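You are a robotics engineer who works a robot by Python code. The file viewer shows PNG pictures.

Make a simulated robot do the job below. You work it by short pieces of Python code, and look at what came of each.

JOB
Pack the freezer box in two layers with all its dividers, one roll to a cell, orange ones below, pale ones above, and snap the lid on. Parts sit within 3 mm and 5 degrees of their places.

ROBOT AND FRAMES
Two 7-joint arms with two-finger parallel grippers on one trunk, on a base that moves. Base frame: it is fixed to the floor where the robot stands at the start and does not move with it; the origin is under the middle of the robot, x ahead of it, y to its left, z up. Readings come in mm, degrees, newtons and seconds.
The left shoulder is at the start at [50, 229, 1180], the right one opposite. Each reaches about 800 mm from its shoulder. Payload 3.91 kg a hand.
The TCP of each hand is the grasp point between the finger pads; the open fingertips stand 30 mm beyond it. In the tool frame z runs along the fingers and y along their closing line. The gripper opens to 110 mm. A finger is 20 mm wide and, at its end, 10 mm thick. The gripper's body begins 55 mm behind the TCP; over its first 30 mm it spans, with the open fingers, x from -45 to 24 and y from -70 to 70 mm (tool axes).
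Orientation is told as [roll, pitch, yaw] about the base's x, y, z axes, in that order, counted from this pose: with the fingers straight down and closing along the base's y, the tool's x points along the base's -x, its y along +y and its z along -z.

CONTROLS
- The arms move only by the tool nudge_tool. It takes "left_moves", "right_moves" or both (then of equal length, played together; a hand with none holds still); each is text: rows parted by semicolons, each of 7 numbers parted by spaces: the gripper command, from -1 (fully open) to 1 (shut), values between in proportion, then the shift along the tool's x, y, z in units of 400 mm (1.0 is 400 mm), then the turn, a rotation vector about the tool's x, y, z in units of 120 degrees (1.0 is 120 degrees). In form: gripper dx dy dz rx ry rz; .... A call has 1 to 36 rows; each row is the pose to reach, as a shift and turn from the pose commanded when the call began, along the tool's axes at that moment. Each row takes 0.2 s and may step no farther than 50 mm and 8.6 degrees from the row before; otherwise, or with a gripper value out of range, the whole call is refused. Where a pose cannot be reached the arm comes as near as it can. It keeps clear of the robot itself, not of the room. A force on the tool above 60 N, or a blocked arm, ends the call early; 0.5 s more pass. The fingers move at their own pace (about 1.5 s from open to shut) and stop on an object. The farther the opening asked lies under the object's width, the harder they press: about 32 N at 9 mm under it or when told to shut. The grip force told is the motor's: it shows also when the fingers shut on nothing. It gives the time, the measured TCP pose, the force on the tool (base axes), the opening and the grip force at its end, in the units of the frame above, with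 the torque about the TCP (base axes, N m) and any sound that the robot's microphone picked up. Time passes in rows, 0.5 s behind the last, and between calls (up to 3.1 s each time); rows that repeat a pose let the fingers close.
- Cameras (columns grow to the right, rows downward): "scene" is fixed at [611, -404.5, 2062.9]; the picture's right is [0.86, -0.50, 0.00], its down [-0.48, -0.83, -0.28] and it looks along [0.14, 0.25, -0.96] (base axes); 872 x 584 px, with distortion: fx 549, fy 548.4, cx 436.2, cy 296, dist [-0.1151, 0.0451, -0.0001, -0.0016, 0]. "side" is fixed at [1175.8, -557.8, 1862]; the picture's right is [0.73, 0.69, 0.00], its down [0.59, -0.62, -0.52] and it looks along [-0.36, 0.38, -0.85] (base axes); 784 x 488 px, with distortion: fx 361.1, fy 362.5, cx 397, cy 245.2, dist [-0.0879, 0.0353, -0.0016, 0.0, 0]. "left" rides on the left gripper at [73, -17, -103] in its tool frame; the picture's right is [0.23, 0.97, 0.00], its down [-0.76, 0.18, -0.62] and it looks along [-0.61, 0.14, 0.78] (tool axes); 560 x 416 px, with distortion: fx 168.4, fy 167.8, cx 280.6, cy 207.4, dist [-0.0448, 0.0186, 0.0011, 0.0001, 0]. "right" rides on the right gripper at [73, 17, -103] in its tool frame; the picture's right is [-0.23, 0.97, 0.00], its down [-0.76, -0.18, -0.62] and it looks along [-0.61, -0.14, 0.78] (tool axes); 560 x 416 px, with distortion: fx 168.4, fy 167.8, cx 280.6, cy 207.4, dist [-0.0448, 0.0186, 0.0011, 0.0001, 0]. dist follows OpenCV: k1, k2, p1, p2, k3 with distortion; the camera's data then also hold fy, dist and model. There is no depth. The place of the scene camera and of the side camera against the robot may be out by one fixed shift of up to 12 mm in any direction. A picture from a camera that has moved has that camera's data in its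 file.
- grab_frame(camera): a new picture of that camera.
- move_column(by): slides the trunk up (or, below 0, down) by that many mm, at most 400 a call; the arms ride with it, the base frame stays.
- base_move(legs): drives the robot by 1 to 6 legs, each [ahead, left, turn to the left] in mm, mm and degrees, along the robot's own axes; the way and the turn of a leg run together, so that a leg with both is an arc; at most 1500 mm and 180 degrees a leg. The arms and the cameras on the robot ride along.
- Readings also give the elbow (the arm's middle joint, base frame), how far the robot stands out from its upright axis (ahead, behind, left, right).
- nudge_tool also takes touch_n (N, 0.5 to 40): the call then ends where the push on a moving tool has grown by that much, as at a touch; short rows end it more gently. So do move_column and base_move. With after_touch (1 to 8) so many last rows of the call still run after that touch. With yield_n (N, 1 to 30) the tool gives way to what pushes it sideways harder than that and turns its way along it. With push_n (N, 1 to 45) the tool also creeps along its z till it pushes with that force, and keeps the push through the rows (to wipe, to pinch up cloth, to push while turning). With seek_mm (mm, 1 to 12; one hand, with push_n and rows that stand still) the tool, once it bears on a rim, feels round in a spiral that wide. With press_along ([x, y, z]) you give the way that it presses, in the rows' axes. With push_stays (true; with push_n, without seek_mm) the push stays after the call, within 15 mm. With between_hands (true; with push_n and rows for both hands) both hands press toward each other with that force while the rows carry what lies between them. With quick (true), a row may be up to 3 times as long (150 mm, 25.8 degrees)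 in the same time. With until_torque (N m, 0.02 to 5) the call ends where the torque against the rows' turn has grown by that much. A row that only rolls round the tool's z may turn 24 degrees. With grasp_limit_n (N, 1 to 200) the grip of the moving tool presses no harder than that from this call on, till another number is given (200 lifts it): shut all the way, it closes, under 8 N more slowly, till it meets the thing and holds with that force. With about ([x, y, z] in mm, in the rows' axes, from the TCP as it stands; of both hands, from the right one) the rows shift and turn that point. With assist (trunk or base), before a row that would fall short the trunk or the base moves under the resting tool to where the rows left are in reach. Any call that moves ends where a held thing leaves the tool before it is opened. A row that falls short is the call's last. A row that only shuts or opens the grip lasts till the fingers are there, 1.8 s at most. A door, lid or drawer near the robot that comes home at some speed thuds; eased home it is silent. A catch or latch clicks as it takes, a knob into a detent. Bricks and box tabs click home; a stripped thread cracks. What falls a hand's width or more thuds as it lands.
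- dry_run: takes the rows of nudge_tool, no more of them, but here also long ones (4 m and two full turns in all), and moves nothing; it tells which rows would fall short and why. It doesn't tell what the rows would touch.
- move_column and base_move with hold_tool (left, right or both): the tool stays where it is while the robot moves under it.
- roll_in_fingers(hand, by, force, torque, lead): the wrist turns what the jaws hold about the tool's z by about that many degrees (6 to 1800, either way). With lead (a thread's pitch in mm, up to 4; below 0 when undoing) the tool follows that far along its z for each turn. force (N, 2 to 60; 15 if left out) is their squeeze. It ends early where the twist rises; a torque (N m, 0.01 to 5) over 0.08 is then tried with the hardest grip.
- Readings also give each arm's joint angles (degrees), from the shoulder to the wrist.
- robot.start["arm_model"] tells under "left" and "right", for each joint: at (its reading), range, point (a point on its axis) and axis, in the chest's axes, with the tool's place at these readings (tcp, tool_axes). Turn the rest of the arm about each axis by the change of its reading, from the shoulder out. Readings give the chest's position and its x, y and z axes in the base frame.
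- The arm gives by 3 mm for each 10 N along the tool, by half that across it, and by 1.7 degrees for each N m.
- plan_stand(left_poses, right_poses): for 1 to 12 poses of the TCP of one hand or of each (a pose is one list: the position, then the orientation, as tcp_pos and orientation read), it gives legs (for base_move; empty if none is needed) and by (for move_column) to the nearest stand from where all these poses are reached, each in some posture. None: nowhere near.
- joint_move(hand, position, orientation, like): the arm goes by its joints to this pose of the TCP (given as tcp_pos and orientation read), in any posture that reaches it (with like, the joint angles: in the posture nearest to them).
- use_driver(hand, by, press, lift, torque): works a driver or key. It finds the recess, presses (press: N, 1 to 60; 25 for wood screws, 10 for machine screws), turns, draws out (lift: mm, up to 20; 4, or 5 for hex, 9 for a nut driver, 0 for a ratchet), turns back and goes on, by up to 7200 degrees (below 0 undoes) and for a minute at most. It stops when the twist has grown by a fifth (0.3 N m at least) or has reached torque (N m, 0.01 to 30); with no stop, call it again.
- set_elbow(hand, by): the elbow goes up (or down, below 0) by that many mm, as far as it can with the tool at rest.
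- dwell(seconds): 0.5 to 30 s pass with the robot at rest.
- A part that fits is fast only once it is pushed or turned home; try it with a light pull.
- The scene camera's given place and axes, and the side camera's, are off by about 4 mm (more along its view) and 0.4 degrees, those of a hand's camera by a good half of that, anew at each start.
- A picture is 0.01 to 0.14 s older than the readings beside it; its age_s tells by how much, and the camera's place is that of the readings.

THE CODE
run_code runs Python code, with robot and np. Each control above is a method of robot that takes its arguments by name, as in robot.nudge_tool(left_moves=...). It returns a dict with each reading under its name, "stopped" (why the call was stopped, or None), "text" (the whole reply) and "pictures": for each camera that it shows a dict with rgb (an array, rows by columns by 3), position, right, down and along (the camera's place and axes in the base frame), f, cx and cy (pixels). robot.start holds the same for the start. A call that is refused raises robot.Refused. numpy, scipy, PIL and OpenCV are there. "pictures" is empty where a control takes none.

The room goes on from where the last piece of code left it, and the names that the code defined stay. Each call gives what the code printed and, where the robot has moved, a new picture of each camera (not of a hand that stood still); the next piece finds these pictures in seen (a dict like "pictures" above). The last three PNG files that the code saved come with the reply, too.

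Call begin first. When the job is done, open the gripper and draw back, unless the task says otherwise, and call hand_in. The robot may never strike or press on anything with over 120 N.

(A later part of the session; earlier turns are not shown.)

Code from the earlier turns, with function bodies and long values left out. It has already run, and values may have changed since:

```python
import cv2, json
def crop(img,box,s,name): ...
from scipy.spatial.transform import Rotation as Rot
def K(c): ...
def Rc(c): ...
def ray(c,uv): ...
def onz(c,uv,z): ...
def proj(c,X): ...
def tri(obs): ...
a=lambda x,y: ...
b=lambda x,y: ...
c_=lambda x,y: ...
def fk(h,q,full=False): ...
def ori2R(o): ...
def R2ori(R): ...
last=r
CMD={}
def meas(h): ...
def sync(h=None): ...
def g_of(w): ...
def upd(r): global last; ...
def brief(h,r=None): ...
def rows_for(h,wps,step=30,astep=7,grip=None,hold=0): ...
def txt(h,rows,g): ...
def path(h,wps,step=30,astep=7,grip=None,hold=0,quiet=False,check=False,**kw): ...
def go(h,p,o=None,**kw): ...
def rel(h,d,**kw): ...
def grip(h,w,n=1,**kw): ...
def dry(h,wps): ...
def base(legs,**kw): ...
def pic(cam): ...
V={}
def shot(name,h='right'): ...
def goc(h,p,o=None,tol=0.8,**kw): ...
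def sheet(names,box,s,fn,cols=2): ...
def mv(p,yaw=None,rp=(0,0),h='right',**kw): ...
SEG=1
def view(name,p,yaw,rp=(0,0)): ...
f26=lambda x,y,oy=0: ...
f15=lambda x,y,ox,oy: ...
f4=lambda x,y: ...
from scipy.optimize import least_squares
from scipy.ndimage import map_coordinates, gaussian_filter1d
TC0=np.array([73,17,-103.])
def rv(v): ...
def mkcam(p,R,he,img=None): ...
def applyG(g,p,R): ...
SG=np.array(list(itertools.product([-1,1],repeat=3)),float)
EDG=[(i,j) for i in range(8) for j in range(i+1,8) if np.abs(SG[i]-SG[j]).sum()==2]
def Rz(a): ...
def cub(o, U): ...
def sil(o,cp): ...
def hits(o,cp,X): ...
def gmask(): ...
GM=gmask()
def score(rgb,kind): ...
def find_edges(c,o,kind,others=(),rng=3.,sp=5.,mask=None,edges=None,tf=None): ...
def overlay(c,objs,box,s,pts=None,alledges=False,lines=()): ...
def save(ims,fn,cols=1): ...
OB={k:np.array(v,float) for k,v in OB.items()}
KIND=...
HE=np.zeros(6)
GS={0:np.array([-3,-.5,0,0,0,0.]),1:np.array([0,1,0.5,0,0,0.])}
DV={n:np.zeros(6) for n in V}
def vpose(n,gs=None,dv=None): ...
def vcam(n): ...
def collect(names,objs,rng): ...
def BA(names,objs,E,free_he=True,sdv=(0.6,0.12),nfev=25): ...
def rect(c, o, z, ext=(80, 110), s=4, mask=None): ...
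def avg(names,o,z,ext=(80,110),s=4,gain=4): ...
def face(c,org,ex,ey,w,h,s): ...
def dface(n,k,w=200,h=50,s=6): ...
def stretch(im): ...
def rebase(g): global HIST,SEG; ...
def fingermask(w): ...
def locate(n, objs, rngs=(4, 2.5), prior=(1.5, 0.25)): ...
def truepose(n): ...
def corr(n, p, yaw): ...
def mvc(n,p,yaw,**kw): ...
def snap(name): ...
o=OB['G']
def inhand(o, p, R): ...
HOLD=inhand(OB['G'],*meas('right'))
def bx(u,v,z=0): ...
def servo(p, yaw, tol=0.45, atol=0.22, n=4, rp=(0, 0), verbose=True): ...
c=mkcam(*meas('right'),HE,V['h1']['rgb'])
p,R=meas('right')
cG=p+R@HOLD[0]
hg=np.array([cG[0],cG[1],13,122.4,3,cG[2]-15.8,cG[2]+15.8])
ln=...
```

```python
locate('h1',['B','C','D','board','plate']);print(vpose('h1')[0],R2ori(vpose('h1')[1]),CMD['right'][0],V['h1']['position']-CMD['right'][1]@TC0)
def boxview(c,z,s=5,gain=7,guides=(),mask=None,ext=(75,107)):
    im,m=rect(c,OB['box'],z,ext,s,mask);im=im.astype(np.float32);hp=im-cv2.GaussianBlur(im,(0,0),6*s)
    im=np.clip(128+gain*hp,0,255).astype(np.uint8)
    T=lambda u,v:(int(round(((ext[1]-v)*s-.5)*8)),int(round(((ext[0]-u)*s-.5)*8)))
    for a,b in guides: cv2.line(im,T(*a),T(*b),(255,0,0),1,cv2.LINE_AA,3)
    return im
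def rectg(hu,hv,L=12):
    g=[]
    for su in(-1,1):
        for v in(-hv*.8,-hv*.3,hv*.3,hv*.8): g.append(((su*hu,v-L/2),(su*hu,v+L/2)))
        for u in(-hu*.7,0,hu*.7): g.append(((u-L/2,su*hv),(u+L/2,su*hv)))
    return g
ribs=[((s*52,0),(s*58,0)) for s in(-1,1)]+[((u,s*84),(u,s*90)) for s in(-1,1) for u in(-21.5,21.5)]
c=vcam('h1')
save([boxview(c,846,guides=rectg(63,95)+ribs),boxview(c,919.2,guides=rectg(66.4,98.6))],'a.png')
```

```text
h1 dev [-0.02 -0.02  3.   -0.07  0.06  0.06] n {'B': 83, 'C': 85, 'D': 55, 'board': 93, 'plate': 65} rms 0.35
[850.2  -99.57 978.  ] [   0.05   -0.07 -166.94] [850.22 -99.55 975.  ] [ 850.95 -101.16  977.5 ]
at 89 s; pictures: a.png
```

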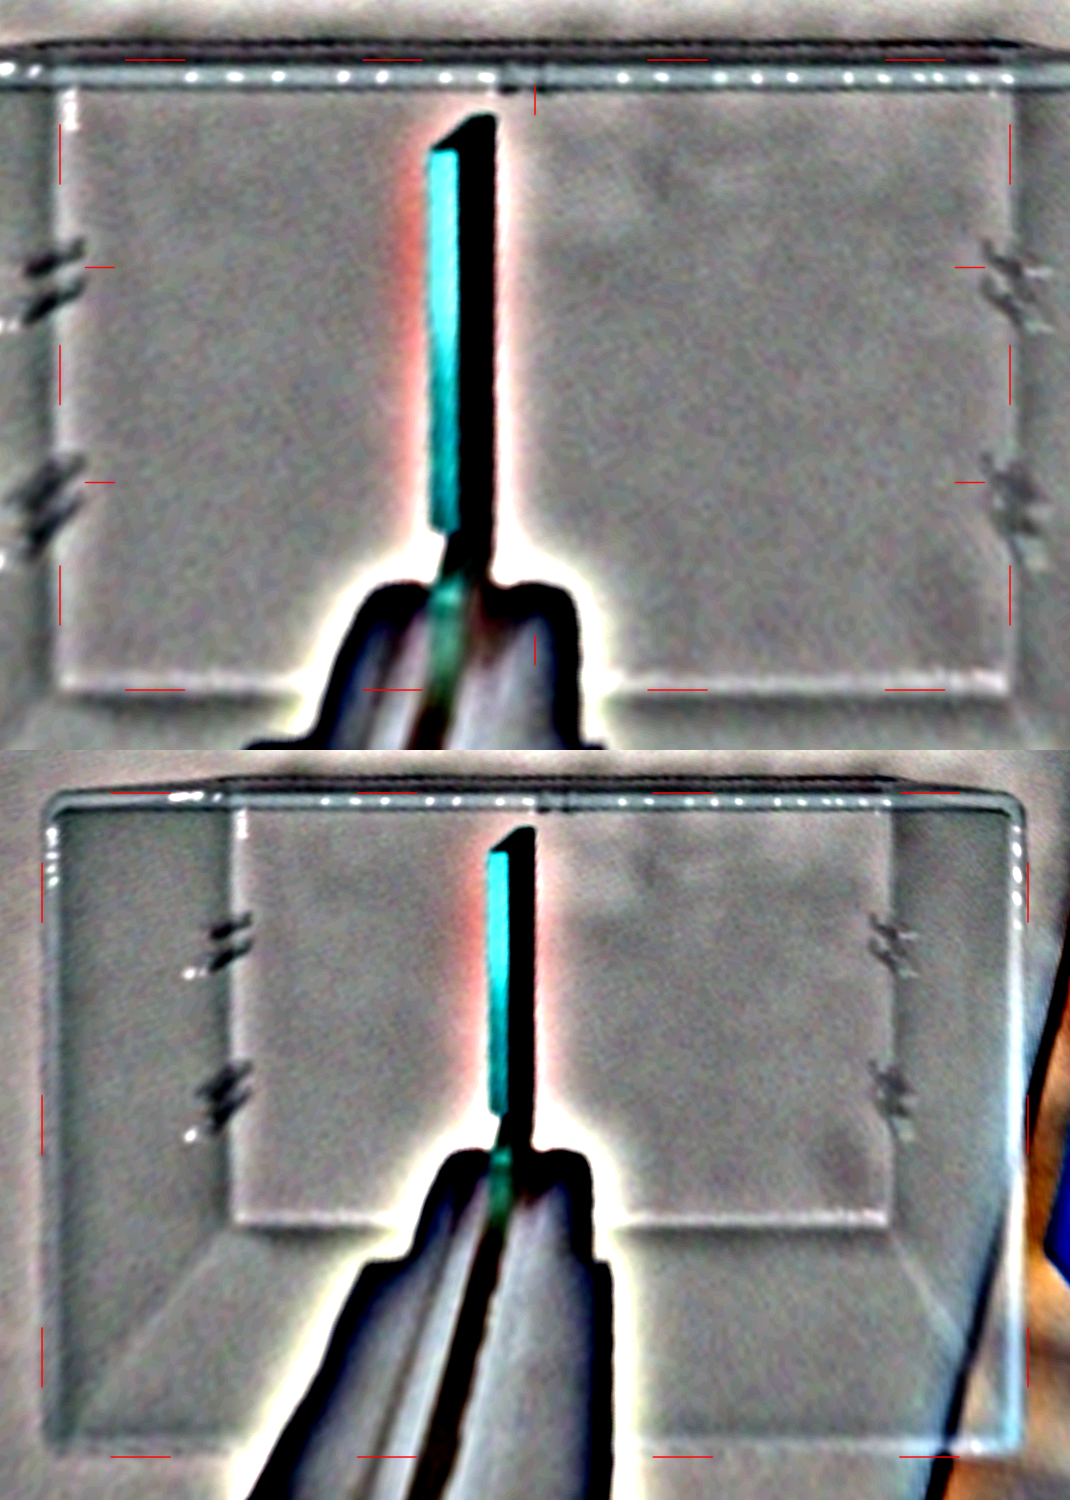

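```python
REF=['A','B','C','D','board','plate','lid']
CNT=[0]
def look(refs=None,quiet=False):
    CNT[0]+=1;n='v%d'%CNT[0];snap(n)
    import io,contextlib
    with contextlib.redirect_stdout(io.StringIO()) as f: locate(n,[k for k in (refs or REF) if k in OB])
    p,R=vpose(n);o=OB['box'];q=Rz(o[2]).T@(p-np.array([o[0],o[1],0]));e=R2ori(R)
    if not quiet: print(n,'true',p,e,'inbox',q[:2],'dev',DV[n][:3],'read-true',meas('right')[0]-p,f.getvalue().split(' n ')[-1].strip())
    return n,p,R
def vservo(p,yaw,tol=0.4,atol=0.25,n=3,refs=None,axes=(1,1,1),k=0.8):
    p=np.array(p,float);Rt=ori2R([0,0,yaw])
    for i in range(n+1):
        nm,pm,Rm=look(refs,quiet=True);e=(p-pm)*np.array(axes);er=Rot.from_matrix(Rt@Rm.T).as_rotvec(degrees=True)
        if (np.abs(e).max()<tol and np.abs(er).max()<atol) or i==n: break
        go('right',CMD['right'][0]+k*e,rv(er*k*0.8)@CMD['right'][1],hold=2,quiet=True,step=10)
    print('vservo',i,nm,'err',pm-p,-er,'cmd-true',CMD['right'][0]-pm,'read-true',meas('right')[0]-pm,'F',last['right_force'])
    return nm
def down(dz,step=4,hold=1,**kw):
    return go('right',CMD['right'][0]+[0,0,-dz],step=step,hold=hold,**kw)
mv(bx(0.5,0,965),-167,hold=2,step=8)
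n=vservo(bx(0.5,0,965),-167)
down(12,step=3);look()
down(15,step=4);look()
down(18,step=4);n,p,R=look()
save([boxview(vcam(n),846,guides=rectg(63,95)+ribs)],'a.png');crop(V[n]['rgb'],(150,40,410,260),4.5,'b.png')
```

```text
right p [851.9, -99.4, 966.4] o [0.0, -0.1, -166.9] F [0.1, 0.3, -0.5] T [0.02, -0.01, -0.01] w 2.2 g 32.3 | stop: None ["right joints allow a turn about the tool's z of: [120.0, -220.0]", 'stops so far: 1']
vservo 3 v4 err [ 0.19 -0.13 -0.5 ] [-0.01  0.06  0.03] cmd-true [-0.69  0.41 -0.08] read-true [ 0.1   0.37 -1.6 ] F [-0.2, -0.2, -0.3]
right p [851.2, -97.5, 952.0] o [0.0, -0.2, -166.8] F [-0.5, 0.5, 0.0] T [-0.03, 0.01, -0.05] w 2.2 g 31.7 | stop: None ["right joints allow a turn about the tool's z of: [120.0, -220.0]", 'stops so far: 1']
v5 true [850.72 -98.45 952.32] [  -0.05   -0.1  -166.94] inbox [0.74 0.96] dev [ 0.51  0.71 -0.1 ] read-true [ 0.48  0.95 -0.32] {'B': 68, 'C': 57, 'D': 23, 'board': 68, 'plate': 46, 'lid': 4} rms 0.39
right p [849.1, -98.9, 937.1] o [0.0, -0.2, -166.8] F [-0.7, 0.0, -0.8] T [0.01, 0.04, 0.01] w 2.2 g 31.8 | stop: None ["right joints allow a turn about the tool's z of: [120.0, -220.0]", 'stops so far: 1']
v6 true [849.82 -99.37 937.58] [  -0.05   -0.06 -166.96] inbox [-0.34  0.26] dev [-0.39 -0.21  0.16] read-true [-0.72  0.47 -0.48] {'B': 62, 'C': 41, 'D': 11, 'board': 57, 'plate': 35} rms 0.41
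right p [850.5, -98.7, 920.2] o [0.0, -0.2, -166.8] F [-0.3, -0.3, -0.3] T [-0.01, -0.01, 0.0] w 2.2 g 31.2 | stop: None ["right joints allow a turn about the tool's z of: [120.0, -220.0]", 'stops so far: 1']
v7 true [851.35 -98.65 919.97] [   0.     -0.03 -166.98] inbox [1.31 0.62] dev [1.14 0.51 0.55] read-true [-0.85 -0.05  0.23] {'B': 61, 'C': 28, 'D': 6, 'board': 44, 'plate': 30} rms 0.4
at 96 s; pictures: scene, right, side, a.png, b.png
```

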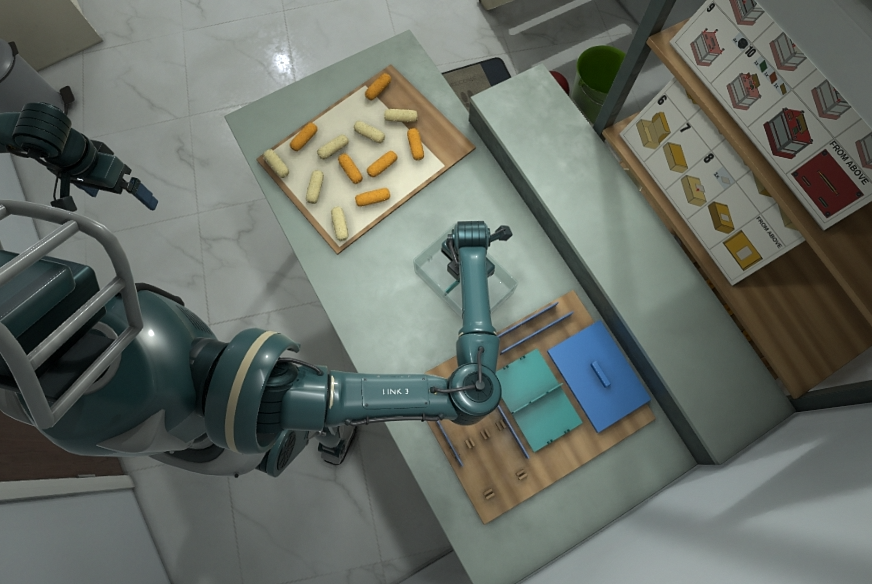

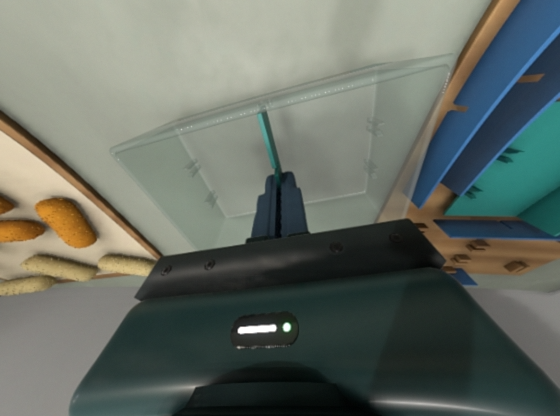

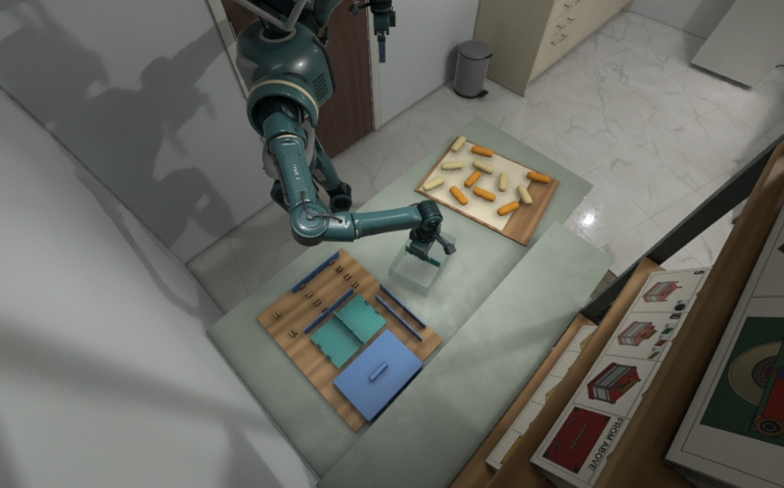

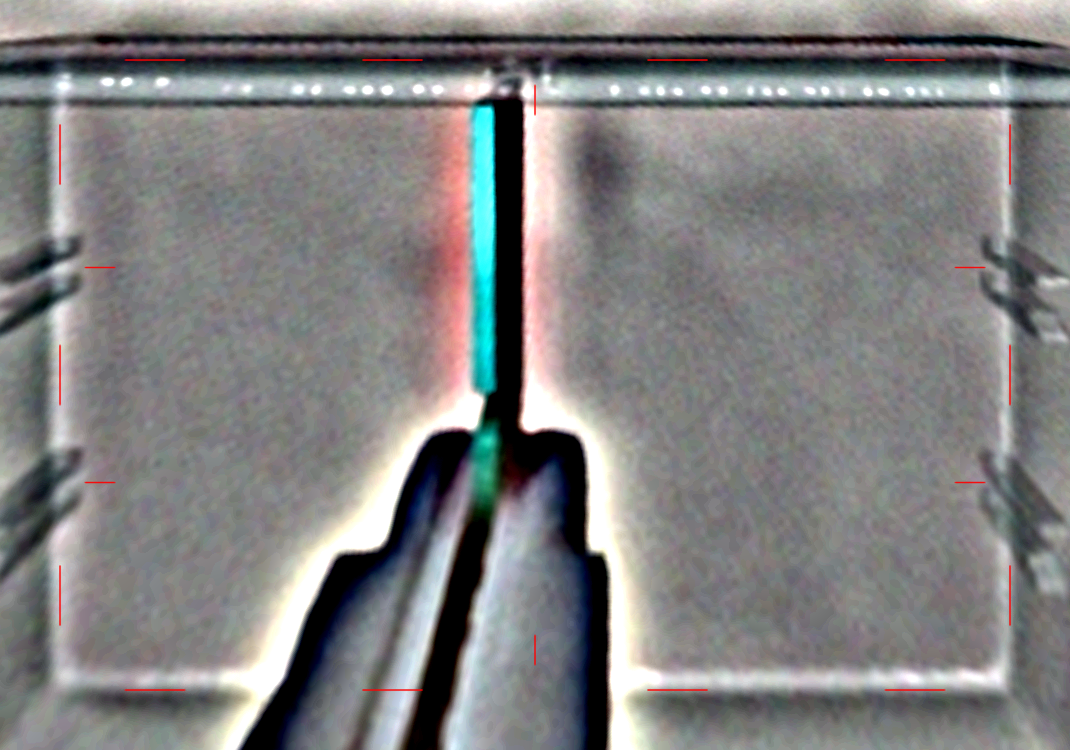

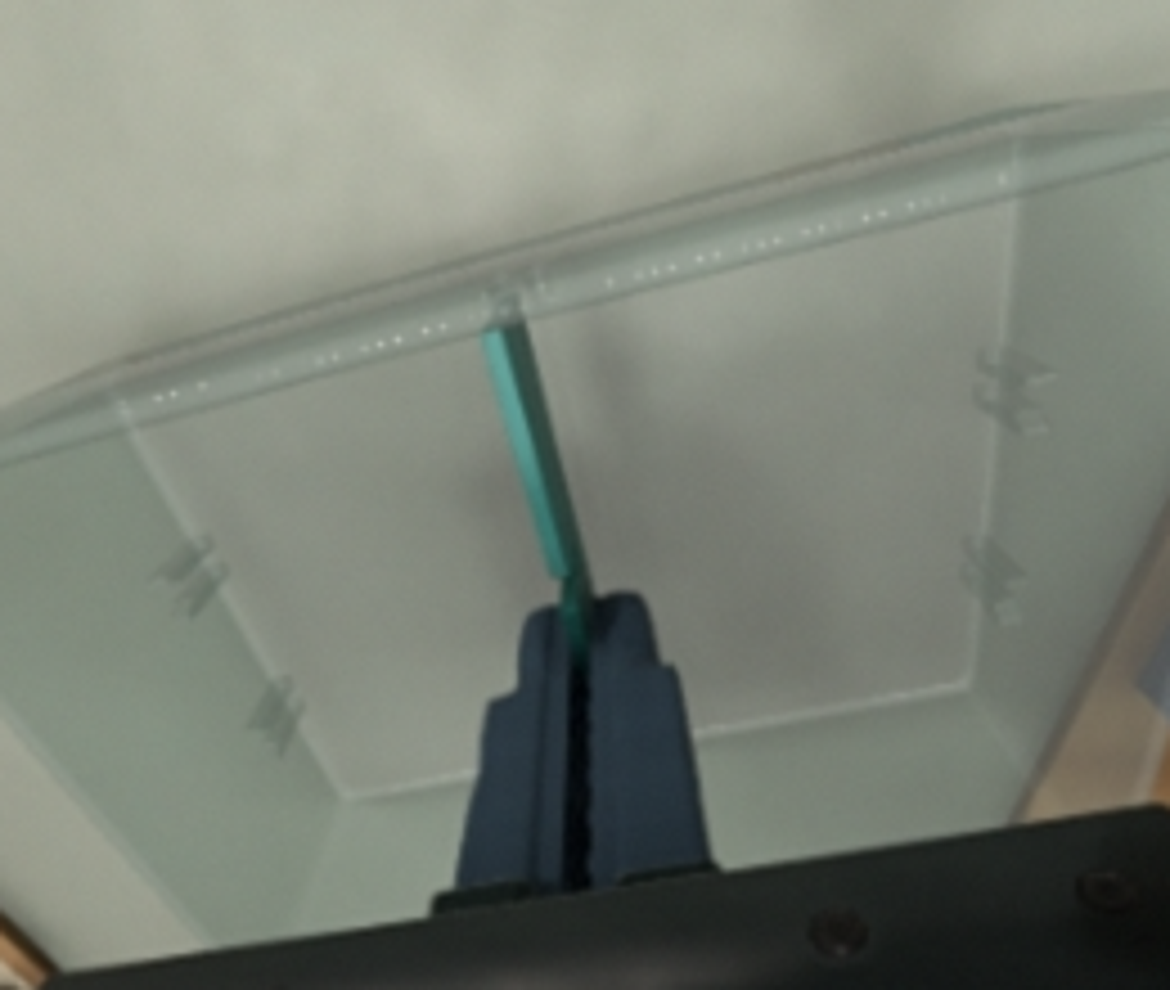

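```python
def lower(zmin,dz=3,flim=4.,hold=2,F0=(0,0,0),side=6.):
    while CMD['right'][0][2]>zmin+1e-3:
        d=min(dz,CMD['right'][0][2]-zmin)
        r=down(d,step=3,hold=hold,quiet=True);F=np.array(r['right_force'])-F0
        snd=[l for l in r['text'].split('\n') if 'sound' in l.lower() or 'click' in l.lower() or 'thud' in l.lower()]
        print('cmdz %.1f'%CMD['right'][0][2],r['right_tcp_pos'],'F',F,'T',r['right_wrist_torque'],r['stopped'] or '',snd or '')
        if r['stopped'] or F[2]>flim or np.hypot(F[0],F[1])>side: return False
    return True
lower(890,dz=5) and lower(882,dz=1.5,flim=3)
n,p,R=look()
save([boxview(vcam(n),846,guides=rectg(63,95)+ribs)],'a.png');crop(V[n]['rgb'],(150,40,410,260),4.5,'b.png')
```

```text
cmdz 914.4 [850.7, -99.7, 913.9] F [ 0.  -0.3 -0.3] T [-0.04, 0.0, 0.02]  
cmdz 909.4 [849.6, -98.6, 908.9] F [0.4 0.  1.1] T [0.01, 0.04, -0.01]  
cmdz 904.4 [850.4, -99.0, 903.3] F [ 0.  -0.3  0.3] T [-0.01, 0.01, -0.02]  
cmdz 899.4 [849.8, -99.3, 900.2] F [0.4 0.8 1.2] T [-0.03, 0.04, 0.03]  
cmdz 894.4 [849.4, -98.9, 894.3] F [ 0.  -0.5  0. ] T [0.0, 0.02, -0.03]  
cmdz 890.0 [850.4, -97.4, 889.0] F [ 0.6 -0.3 -0.4] T [-0.05, -0.01, -0.02]  
cmdz 888.5 [849.6, -99.1, 888.2] F [ 0.2  0.  -0.4] T [0.02, 0.02, -0.01]  
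cmdz 887.0 [849.6, -99.2, 888.1] F [ 1.  -0.6  1.9] T [0.02, 0.02, -0.03]  
cmdz 885.5 [849.6, -99.1, 888.1] F [ 0.1 -0.6  6.4] T [-0.04, 0.07, -0.01]  
v8 true [849.6  -99.76 887.69] [   0.13   -0.11 -166.97] inbox [-0.64 -0.06] dev [-0.61 -0.6   2.19] read-true [-0.    0.66  0.41] {'B': 58, 'C': 5, 'D': 3, 'board': 30, 'plate': 30} rms 0.43
at 104 s; pictures: scene, right, side, a.png, b.png
```

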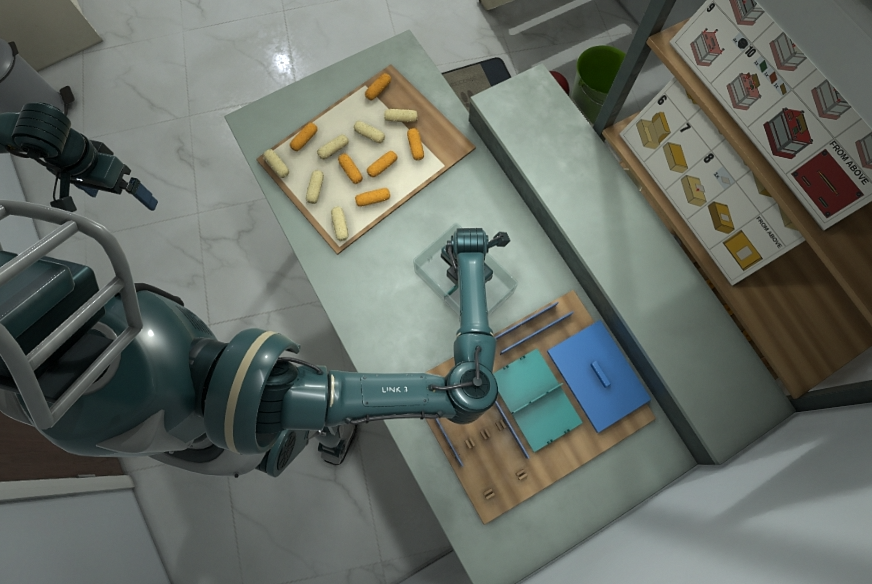

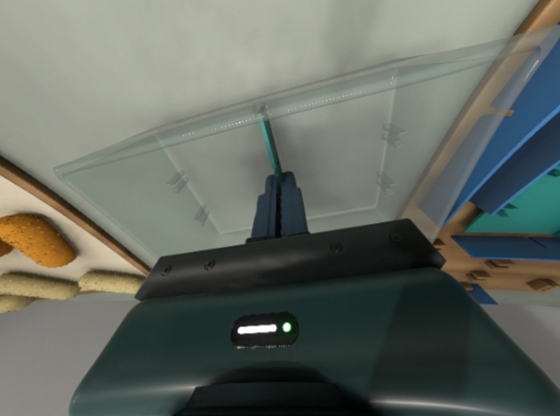

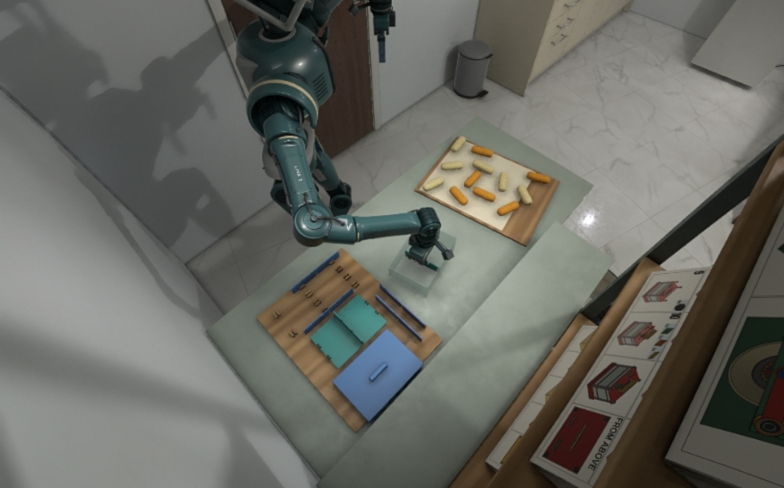

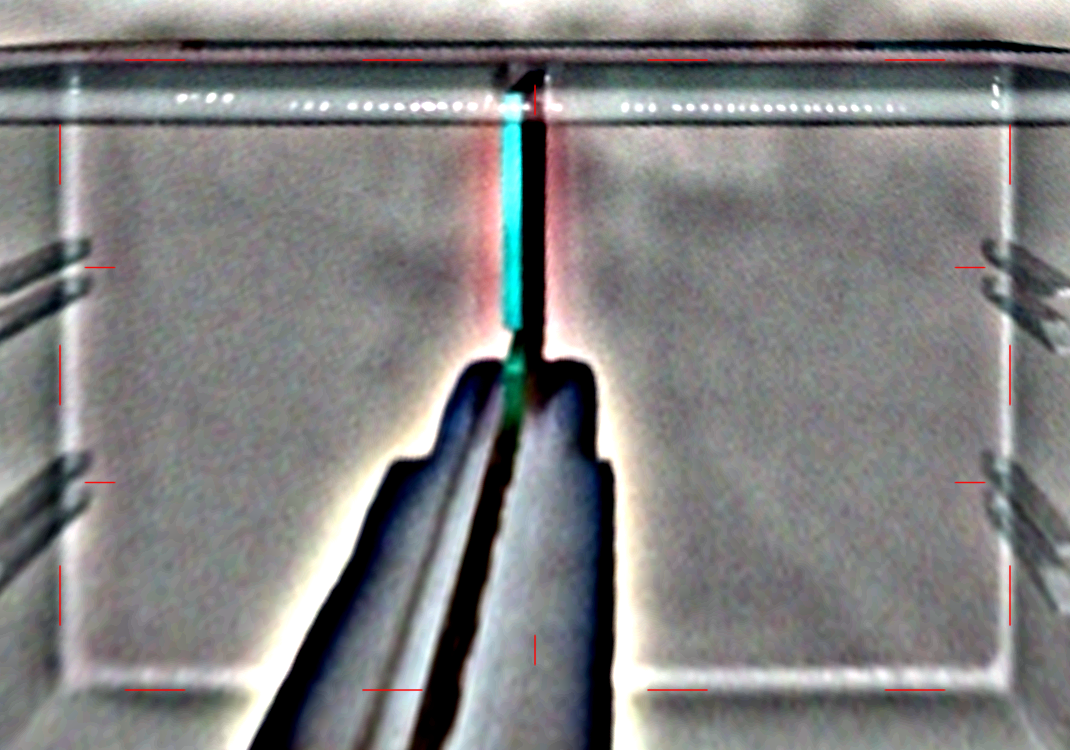

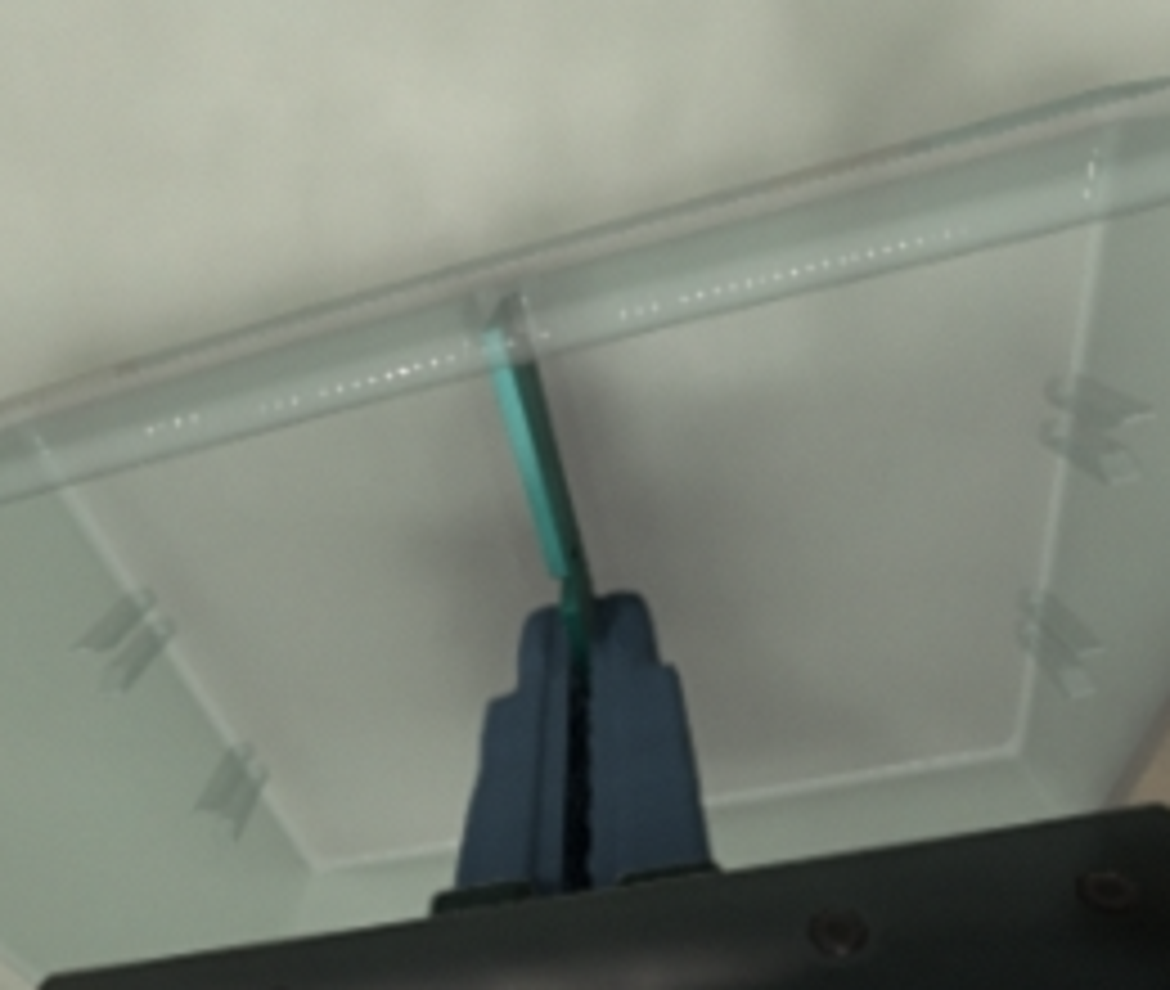

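```python
down(-3.5,quiet=True,hold=2)
n=vservo(bx(0.5,0,888.7),-167,tol=0.5,n=3)
lower(885.5,dz=1,flim=2);look()
grip('right',24)
down(-50,step=12);down(-50,step=25,hold=3)
OB['G']=np.array([*bx(0,0)[:2],13,122.4,3,847.4,879.0])
n,p,R=look()
save([boxview(vcam(n),879,guides=rectg(63,95)+ribs+[((u,-8),(u,8)) for u in(-21.5,21.5,-61.2,61.2)],gain=2)],'a.png');save([overlay(vcam(n),[OB['G']],(150,40,410,260),4.5)],'b.png')
```

```text
vservo 1 v10 err [-0.24  0.13  0.5 ] [-0.01  0.07 -0.08] cmd-true [ 0.33 -0.44 -0.83] read-true [0.73 0.11 1.  ] F [-1.1, 0.5, 0.4]
cmdz 887.4 [851.1, -99.8, 888.4] F [0.3 1.9 1.3] T [0.02, 0.02, -0.06]  
cmdz 886.4 [851.1, -99.8, 888.4] F [ 0.2 -0.3  4.5] T [0.0, 0.05, -0.03]  
v11 true [850.61 -99.97 887.81] [   0.08   -0.09 -167.07] inbox [ 0.29 -0.49] dev [-0.19 -0.22  1.44] read-true [0.49 0.17 0.59] {'B': 58, 'C': 6, 'D': 3, 'board': 30, 'plate': 30} rms 0.4
right p [850.9, -99.8, 888.4] o [0.0, -0.2, -166.9] F [-0.1, -0.5, 0.4] T [0.03, -0.05, 0.02] w 24.2 g 0.2 | stop: None ["right joints allow a turn about the tool's z of: [120.0, -220.0]", 'stops so far: 1']
right p [852.2, -99.3, 937.3] o [0.0, -0.1, -166.9] F [0.2, 0.8, -0.5] T [0.06, 0.01, -0.02] w 24.2 g 0.0 | stop: None ["right joints allow a turn about the tool's z of: [120.0, -220.0]", 'stops so far: 1']
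right p [851.7, -98.9, 987.8] o [0.0, -0.2, -166.9] F [-0.2, 1.1, -0.8] T [0.04, -0.01, 0.0] w 24.2 g 0.1 | stop: None ["right joints allow a turn about the tool's z of: [120.0, -220.0]", 'stops so far: 1']
v12 true [851.83 -99.26 987.2 ] [  -0.01   -0.09 -166.99] inbox [ 1.64 -0.08] dev [1.04 0.48 0.83] read-true [-0.13  0.36  0.6 ] {'B': 84, 'C': 87, 'D': 57, 'board': 99, 'plate': 72, 'lid': 24} rms 0.35
at 110 s; pictures: scene, right, side, a.png, b.png
```

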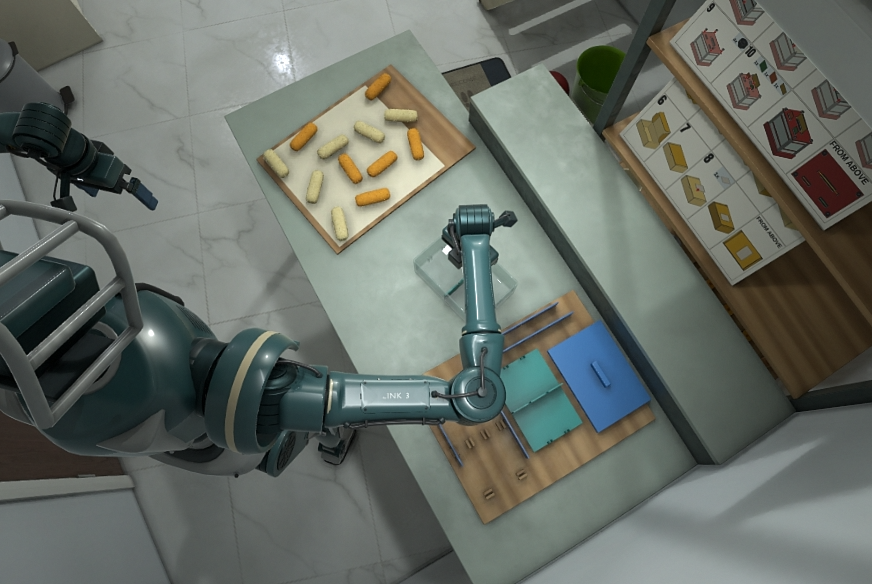

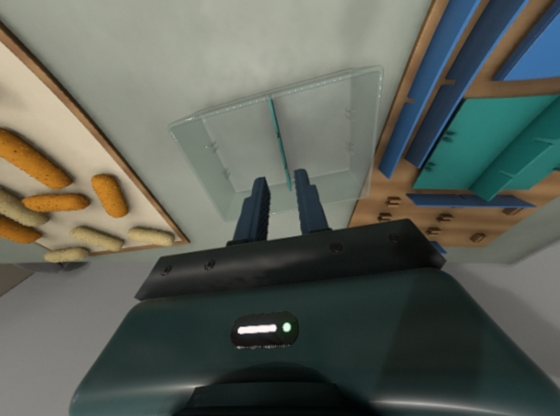

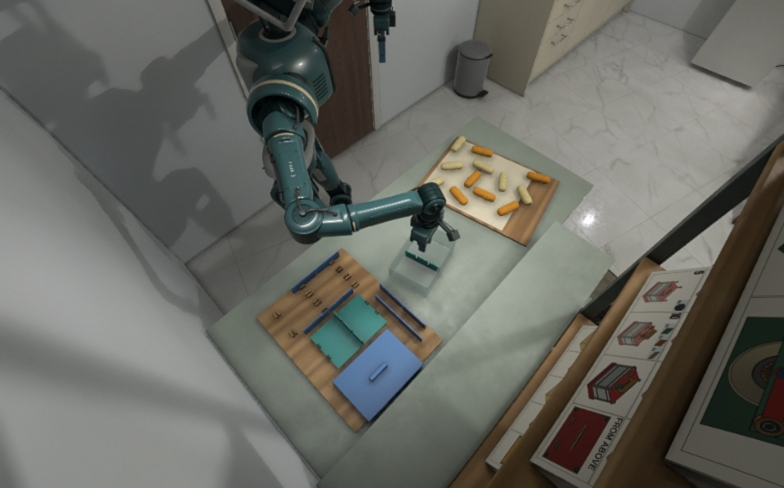

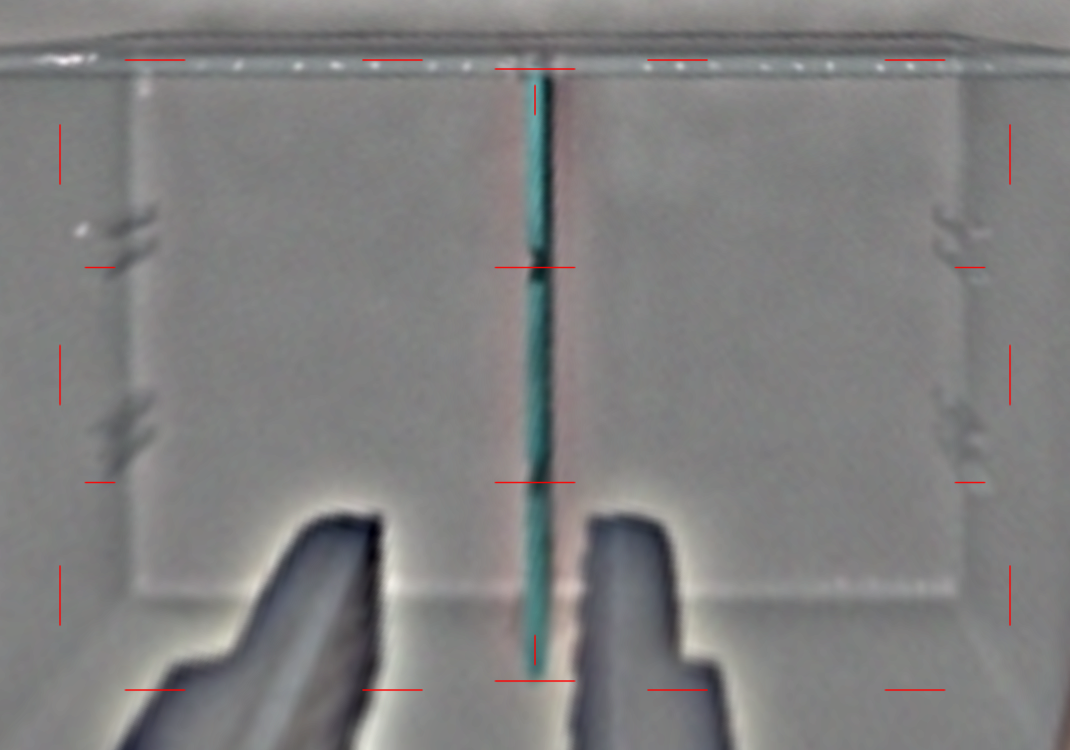

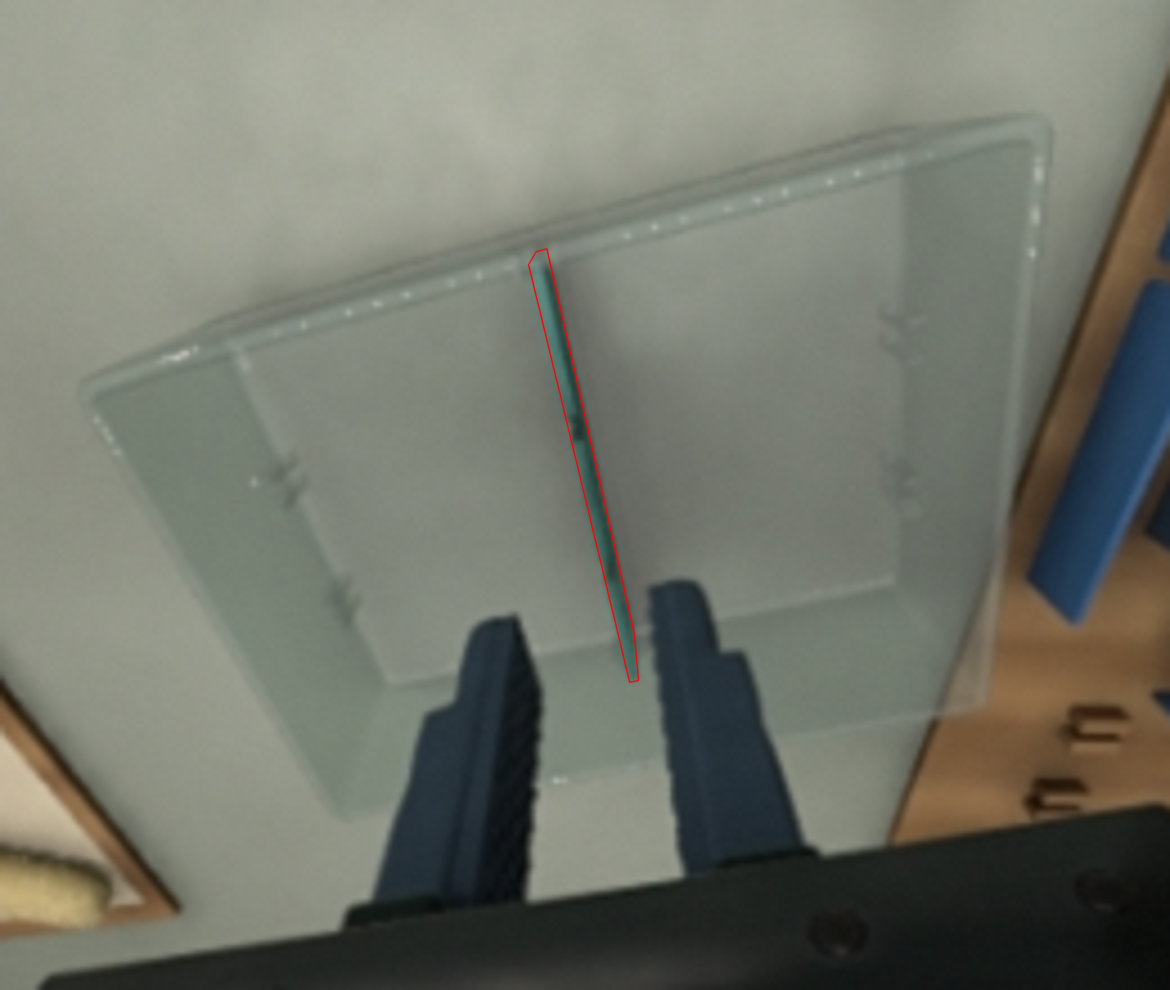

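```python
src3=r'''
TOP=[(i,j) for i,j in EDG if SG[i][2]==1 and SG[j][2]==1]
def find_band(c,o,kind,others=(),rng=2.5,sp=6.,mask=None):
    img=c['rgb'].astype(float).sum(2)+15;cp=c['position'];out=[];mask=GM if mask is None else mask
    q=Rz(o[2]).T@(cp-np.array([o[0],o[1],0]))
    for i,j in TOP:
        ax=0 if SG[i][0]==SG[j][0] else 1
        inside=o[3+ax]/2-SG[i][ax]*q[ax]
        if kind=='floor' and inside<12: continue
        L=o[4-ax];n=int(L/sp);t=np.linspace(7/L,1-7/L,n)[:,None]
        U=SG[i]*(1-t)+SG[j]*t;X=cub(o,U);qq=(X-cp)@Rc(c).T
        ok=(qq[:,2]>20)&(np.hypot(qq[:,0],qq[:,1])<1.9*qq[:,2])
        if kind=='floor':
            al=U[:,1-ax]*L/2
            ok&=(np.abs(al)>12) if ax==0 else (np.abs(np.abs(al)-21.5)>10)
        for o2 in others: ok&=~hits(o2+np.array([0,0,0,5,5,0,0]),cp,X)
        if not ok.any(): continue
        U,X=U[ok],X[ok];uv=proj(c,X);e=Rz(o[2])[:,1-ax];no=Rz(o[2])[:,ax]*SG[i][ax]
        s=np.arange(-rng-2.5,rng+2.51,0.25)
        for k in range(len(U)):
            tg=proj(c,X[k]+e*0.5)[0]-uv[k];tg/=np.linalg.norm(tg);nr=np.array([-tg[1],tg[0]]);nr*=np.sign((proj(c,X[k]+no*.5)[0]-uv[k])@nr)
            pts=uv[k]+s[:,None]*nr
            if pts.min()<3 or pts[:,0].max()>img.shape[1]-4 or pts[:,1].max()>img.shape[0]-4: continue
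            if not mask[pts[:,1].astype(int),pts[:,0].astype(int)].all(): continue
            pr=np.median([map_coordinates(img,[pts[:,1]+w*tg[1],pts[:,0]+w*tg[0]],order=1) for w in (-3,-2,-1,0,1,2,3)],0)
            l=np.log(pr)
            if l.max()-l.min()>0.25: continue
            g=np.gradient(gaussian_filter1d(l,1.5))*(1 if kind=='rimin' else -1)
            m=int(np.argmax(g[10:-10]))+10
            if g[m]<0.0025 or m<=10 or m>=len(s)-11: continue
            den=g[m-1]-2*g[m]+g[m+1];off=s[m]+0.25*(0.5*(g[m-1]-g[m+1])/den if den<0 else 0)
            out.append((*U[k],*(uv[k]+off*nr),*nr))
    return np.array(out).reshape(-1,7)
NOOCC=('board','floor','rimin','tray')
def edges_of(c,k,rng,sp,mask=None,extra=()):
    inbox=k in('floor','rimin') or np.hypot(*(OB[k][:2]-OB['box'][:2]))<70
    oth=[OB[j] for j in OB if j!=k and j not in NOOCC and not(j=='box' and inbox)]+list(extra)
    if k in('floor','rimin'): return find_band(c,OB[k],k,oth,rng,sp,mask)
    return find_edges(c,OB[k],KIND[k],oth,rng=rng,sp=sp,mask=mask)
def collect(names,objs,rng):
    E={}
    for n in names:
        c=vcam(n);mask=fingermask(V[n].get('w',110))
        for k in objs:
            e=edges_of(c,k,rng,6 if k!='board' else 10,mask)
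            if len(e): E[n,k]=e
    return E
'''
exec(src3)
b=OB['box']
OB['floor']=np.array([b[0],b[1],b[2],126,190,846,847.]);OB['rimin']=np.array([b[0],b[1],b[2],126,190,917,918.]);KIND['floor']='floor';KIND['rimin']='rimin'
Gnow=OB['G'].copy();OB['G']=np.array([694.06,-527.35,-1.01,122.44,3.23,848.83,880.26])
names=[n for n in V if n[0] in 'bpq'];objs=[k for k in OB if k not in('fin','box')]
for rng in [3,2]:
    E=collect(names,objs,rng);q,sd=BA(names,objs,E,nfev=10,sdv=(0.8,0.13));print(q,HE,GS[0],GS[1])
for k in objs: print(k,OB[k],sum(len(e) for (n,kk),e in E.items() if kk==k))
OB['G']=Gnow;print(OB['box'])
save([overlay(vcam(n),[OB['floor'],OB['rimin']],(100,0,460,240),2.2,pts=np.vstack([E[n,'floor'],E[n,'rimin']])[:,3:5]) for n in ['q0','q2','q4','q6']],'a.png',2)
```

```text
0.2384188926400869 [ 2.99  0.29  0.16  0.11 -0.39  0.02] [-2.66 -1.12  0.13  0.08 -0.   -0.21] [ 0.03  0.02  0.78 -0.04 -0.35  0.14]
0.21786735167249915 [ 3.01  0.29  0.16  0.11 -0.39  0.03] [-2.65 -1.12  0.12  0.08 -0.   -0.21] [ 0.01  0.02  0.8  -0.03 -0.36  0.14]
board [ 836.12 -409.38   -1.04  438.64  338.96  840.64  847.65] 813
plate [ 844.22 -409.77   -0.95  124.14  187.91  856.96  859.  ] 1272
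lid [ 992.04 -437.     -0.99  141.14  204.45  856.1   867.51] 852
A [ 637.15 -356.33   88.95  185.81    3.31  848.65  880.06] 534
B [ 763.54 -412.     89.01  185.62    3.09  849.08  881.05] 812
C [ 906.61 -253.84   -1.    185.7     3.23  848.9   880.97] 743
D [ 923.79 -288.68   -1.33  185.83    2.95  848.64  881.7 ] 715
G [ 694.12 -527.11   -1.    122.39    3.27  848.77  880.12] 460
floor [849.98 -99.64  13.   124.52 188.49 846.   848.45] 892
rimin [850.11 -99.4   12.98 127.38 191.33 917.   917.49] 976
[850.22 -99.55  13.01 132.81 197.3  841.34 919.25]
at 110 s; pictures: a.png
```

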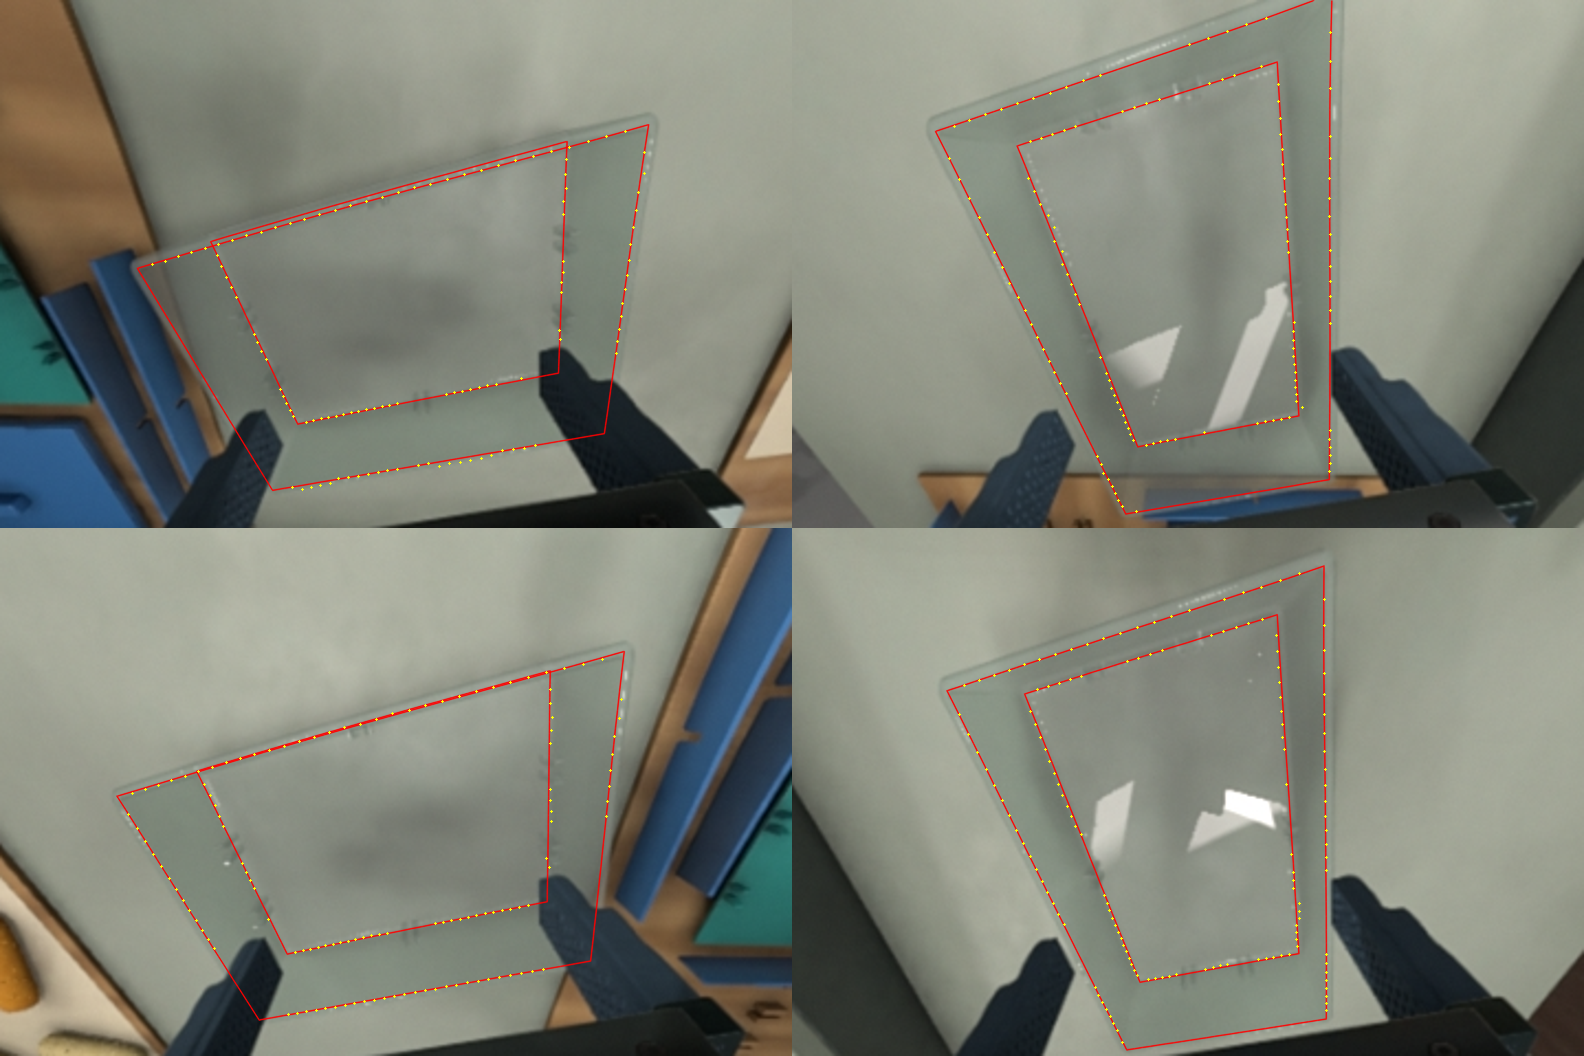

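```python
OB['box'][:3]=[850.05,-99.5,12.99];OB['box'][6]=919
for k in('floor','rimin'): OB[k][:3]=OB['box'][:3]
HELD=None
def heldobj(p,R):
    if HELD is None: return []
    out=[]
    for off,dims in HELD:
        cc=p+R@off;yaw=np.degrees(np.arctan2(R[1,0],R[0,0]))
        out.append(np.array([cc[0],cc[1],yaw,dims[0],dims[1],cc[2]-dims[2]/2,cc[2]+dims[2]/2]))
    return out
def locate(n,objs,rngs=(4,2.5,2),prior=(1.5,0.2)):
    v=V[n];DV[n]=np.zeros(6);mask=fingermask(v.get('w',110))
    p0,R0_=vpose(n);DV[n][:3]=0.6*(v['tcp'][0]-p0)
    for rng in rngs:
        c=vcam(n);Es={};ex=[o+np.array([0,0,0,2,2,-1,1]) for o in heldobj(*vpose(n))]
        for k in objs:
            e=edges_of(c,k,rng,4,mask,ex)
            if len(e):Es[k]=e
        def res(d):
            p,R=vpose(n,dv={n:d});c=mkcam(p,R,HE);out=[d[:3]/prior[0],d[3:]/prior[1],(p-v['tcp'][0])/1.2,Rot.from_matrix(R@v['tcp'][1].T).as_rotvec(degrees=True)/.12]
            for k,e in Es.items():
                r=((proj(c,cub(OB[k],e[:,:3]))-e[:,3:5])*e[:,5:7]).sum(1)/0.35;out.append(0.6*np.sign(r)*np.sqrt(np.log1p(r*r)))
            return np.concatenate(out)
        s=least_squares(res,DV[n]+1e-3,x_scale=[1,1,1,.2,.2,.2]);DV[n]=s.x
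    v['E']=Es
    print(n,'dev',DV[n],'n',{k:len(e) for k,e in Es.items()},'rms',round(np.sqrt(np.mean(s.fun**2)),2))
    return DV[n]
def show(n,keys,fn='a.png',box=(100,0,460,260),s=3.6,held=True):
    E=V[n].get('E',{});pts=np.vstack([e[:,3:5] for e in E.values()]) if E else None
    save([overlay(vcam(n),[OB[k] for k in keys if k in OB]+(heldobj(*vpose(n)) if held else []),box,s,pts=pts)],fn)
BOXREF=['floor','rimin','G']
n,p,R=look(BOXREF)
def toolx(yaw): return -np.array([np.cos(np.radians(yaw)),np.sin(np.radians(yaw)),0])
o=OB['C'];yaw=o[2]-180;pt=np.array([o[0],o[1],889.5])-17*toolx(yaw);print(pt,yaw)
mv([pt[0],pt[1],985],yaw,grip=g_of(18))
mv([pt[0],pt[1],922],yaw,hold=2,step=15)
n=vservo([pt[0],pt[1],922],yaw,tol=0.8,n=2);show(n,['C','D'])
```

```text
v13 true [851.36 -99.28 986.39] [   0.02   -0.13 -166.95] inbox [ 1.33 -0.09] dev [0.57 0.46 0.02] read-true [0.34 0.38 1.41] {'floor': 57, 'rimin': 104, 'G': 47} rms 0.44
[ 889.61 -253.54  889.5 ] -181.0021646739506
right p [891.3, -254.7, 984.7] o [-0.1, -0.2, 179.3] F [-0.1, 0.4, -0.4] T [0.02, 0.0, -0.02] w 18.1 g 0.0 | stop: None ["right joints allow a turn about the tool's z of: [130.0, -210.0]", 'stops so far: 1']
right p [891.3, -251.8, 921.6] o [-0.2, -0.3, 178.8] F [0.1, -0.6, 0.5] T [0.01, 0.03, 0.02] w 18.1 g 0.0 | stop: None ["right joints allow a turn about the tool's z of: [130.0, -210.0]", 'stops so far: 1']
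vservo 1 v15 err [ 0.18 -0.52  0.44] [-0.06 -0.21  0.24] cmd-true [-0.86  0.22  0.02] read-true [ 0.41  1.06 -0.64] F [0.0, 0.8, 1.1]
at 114 s; pictures: scene, right, side, a.png
```

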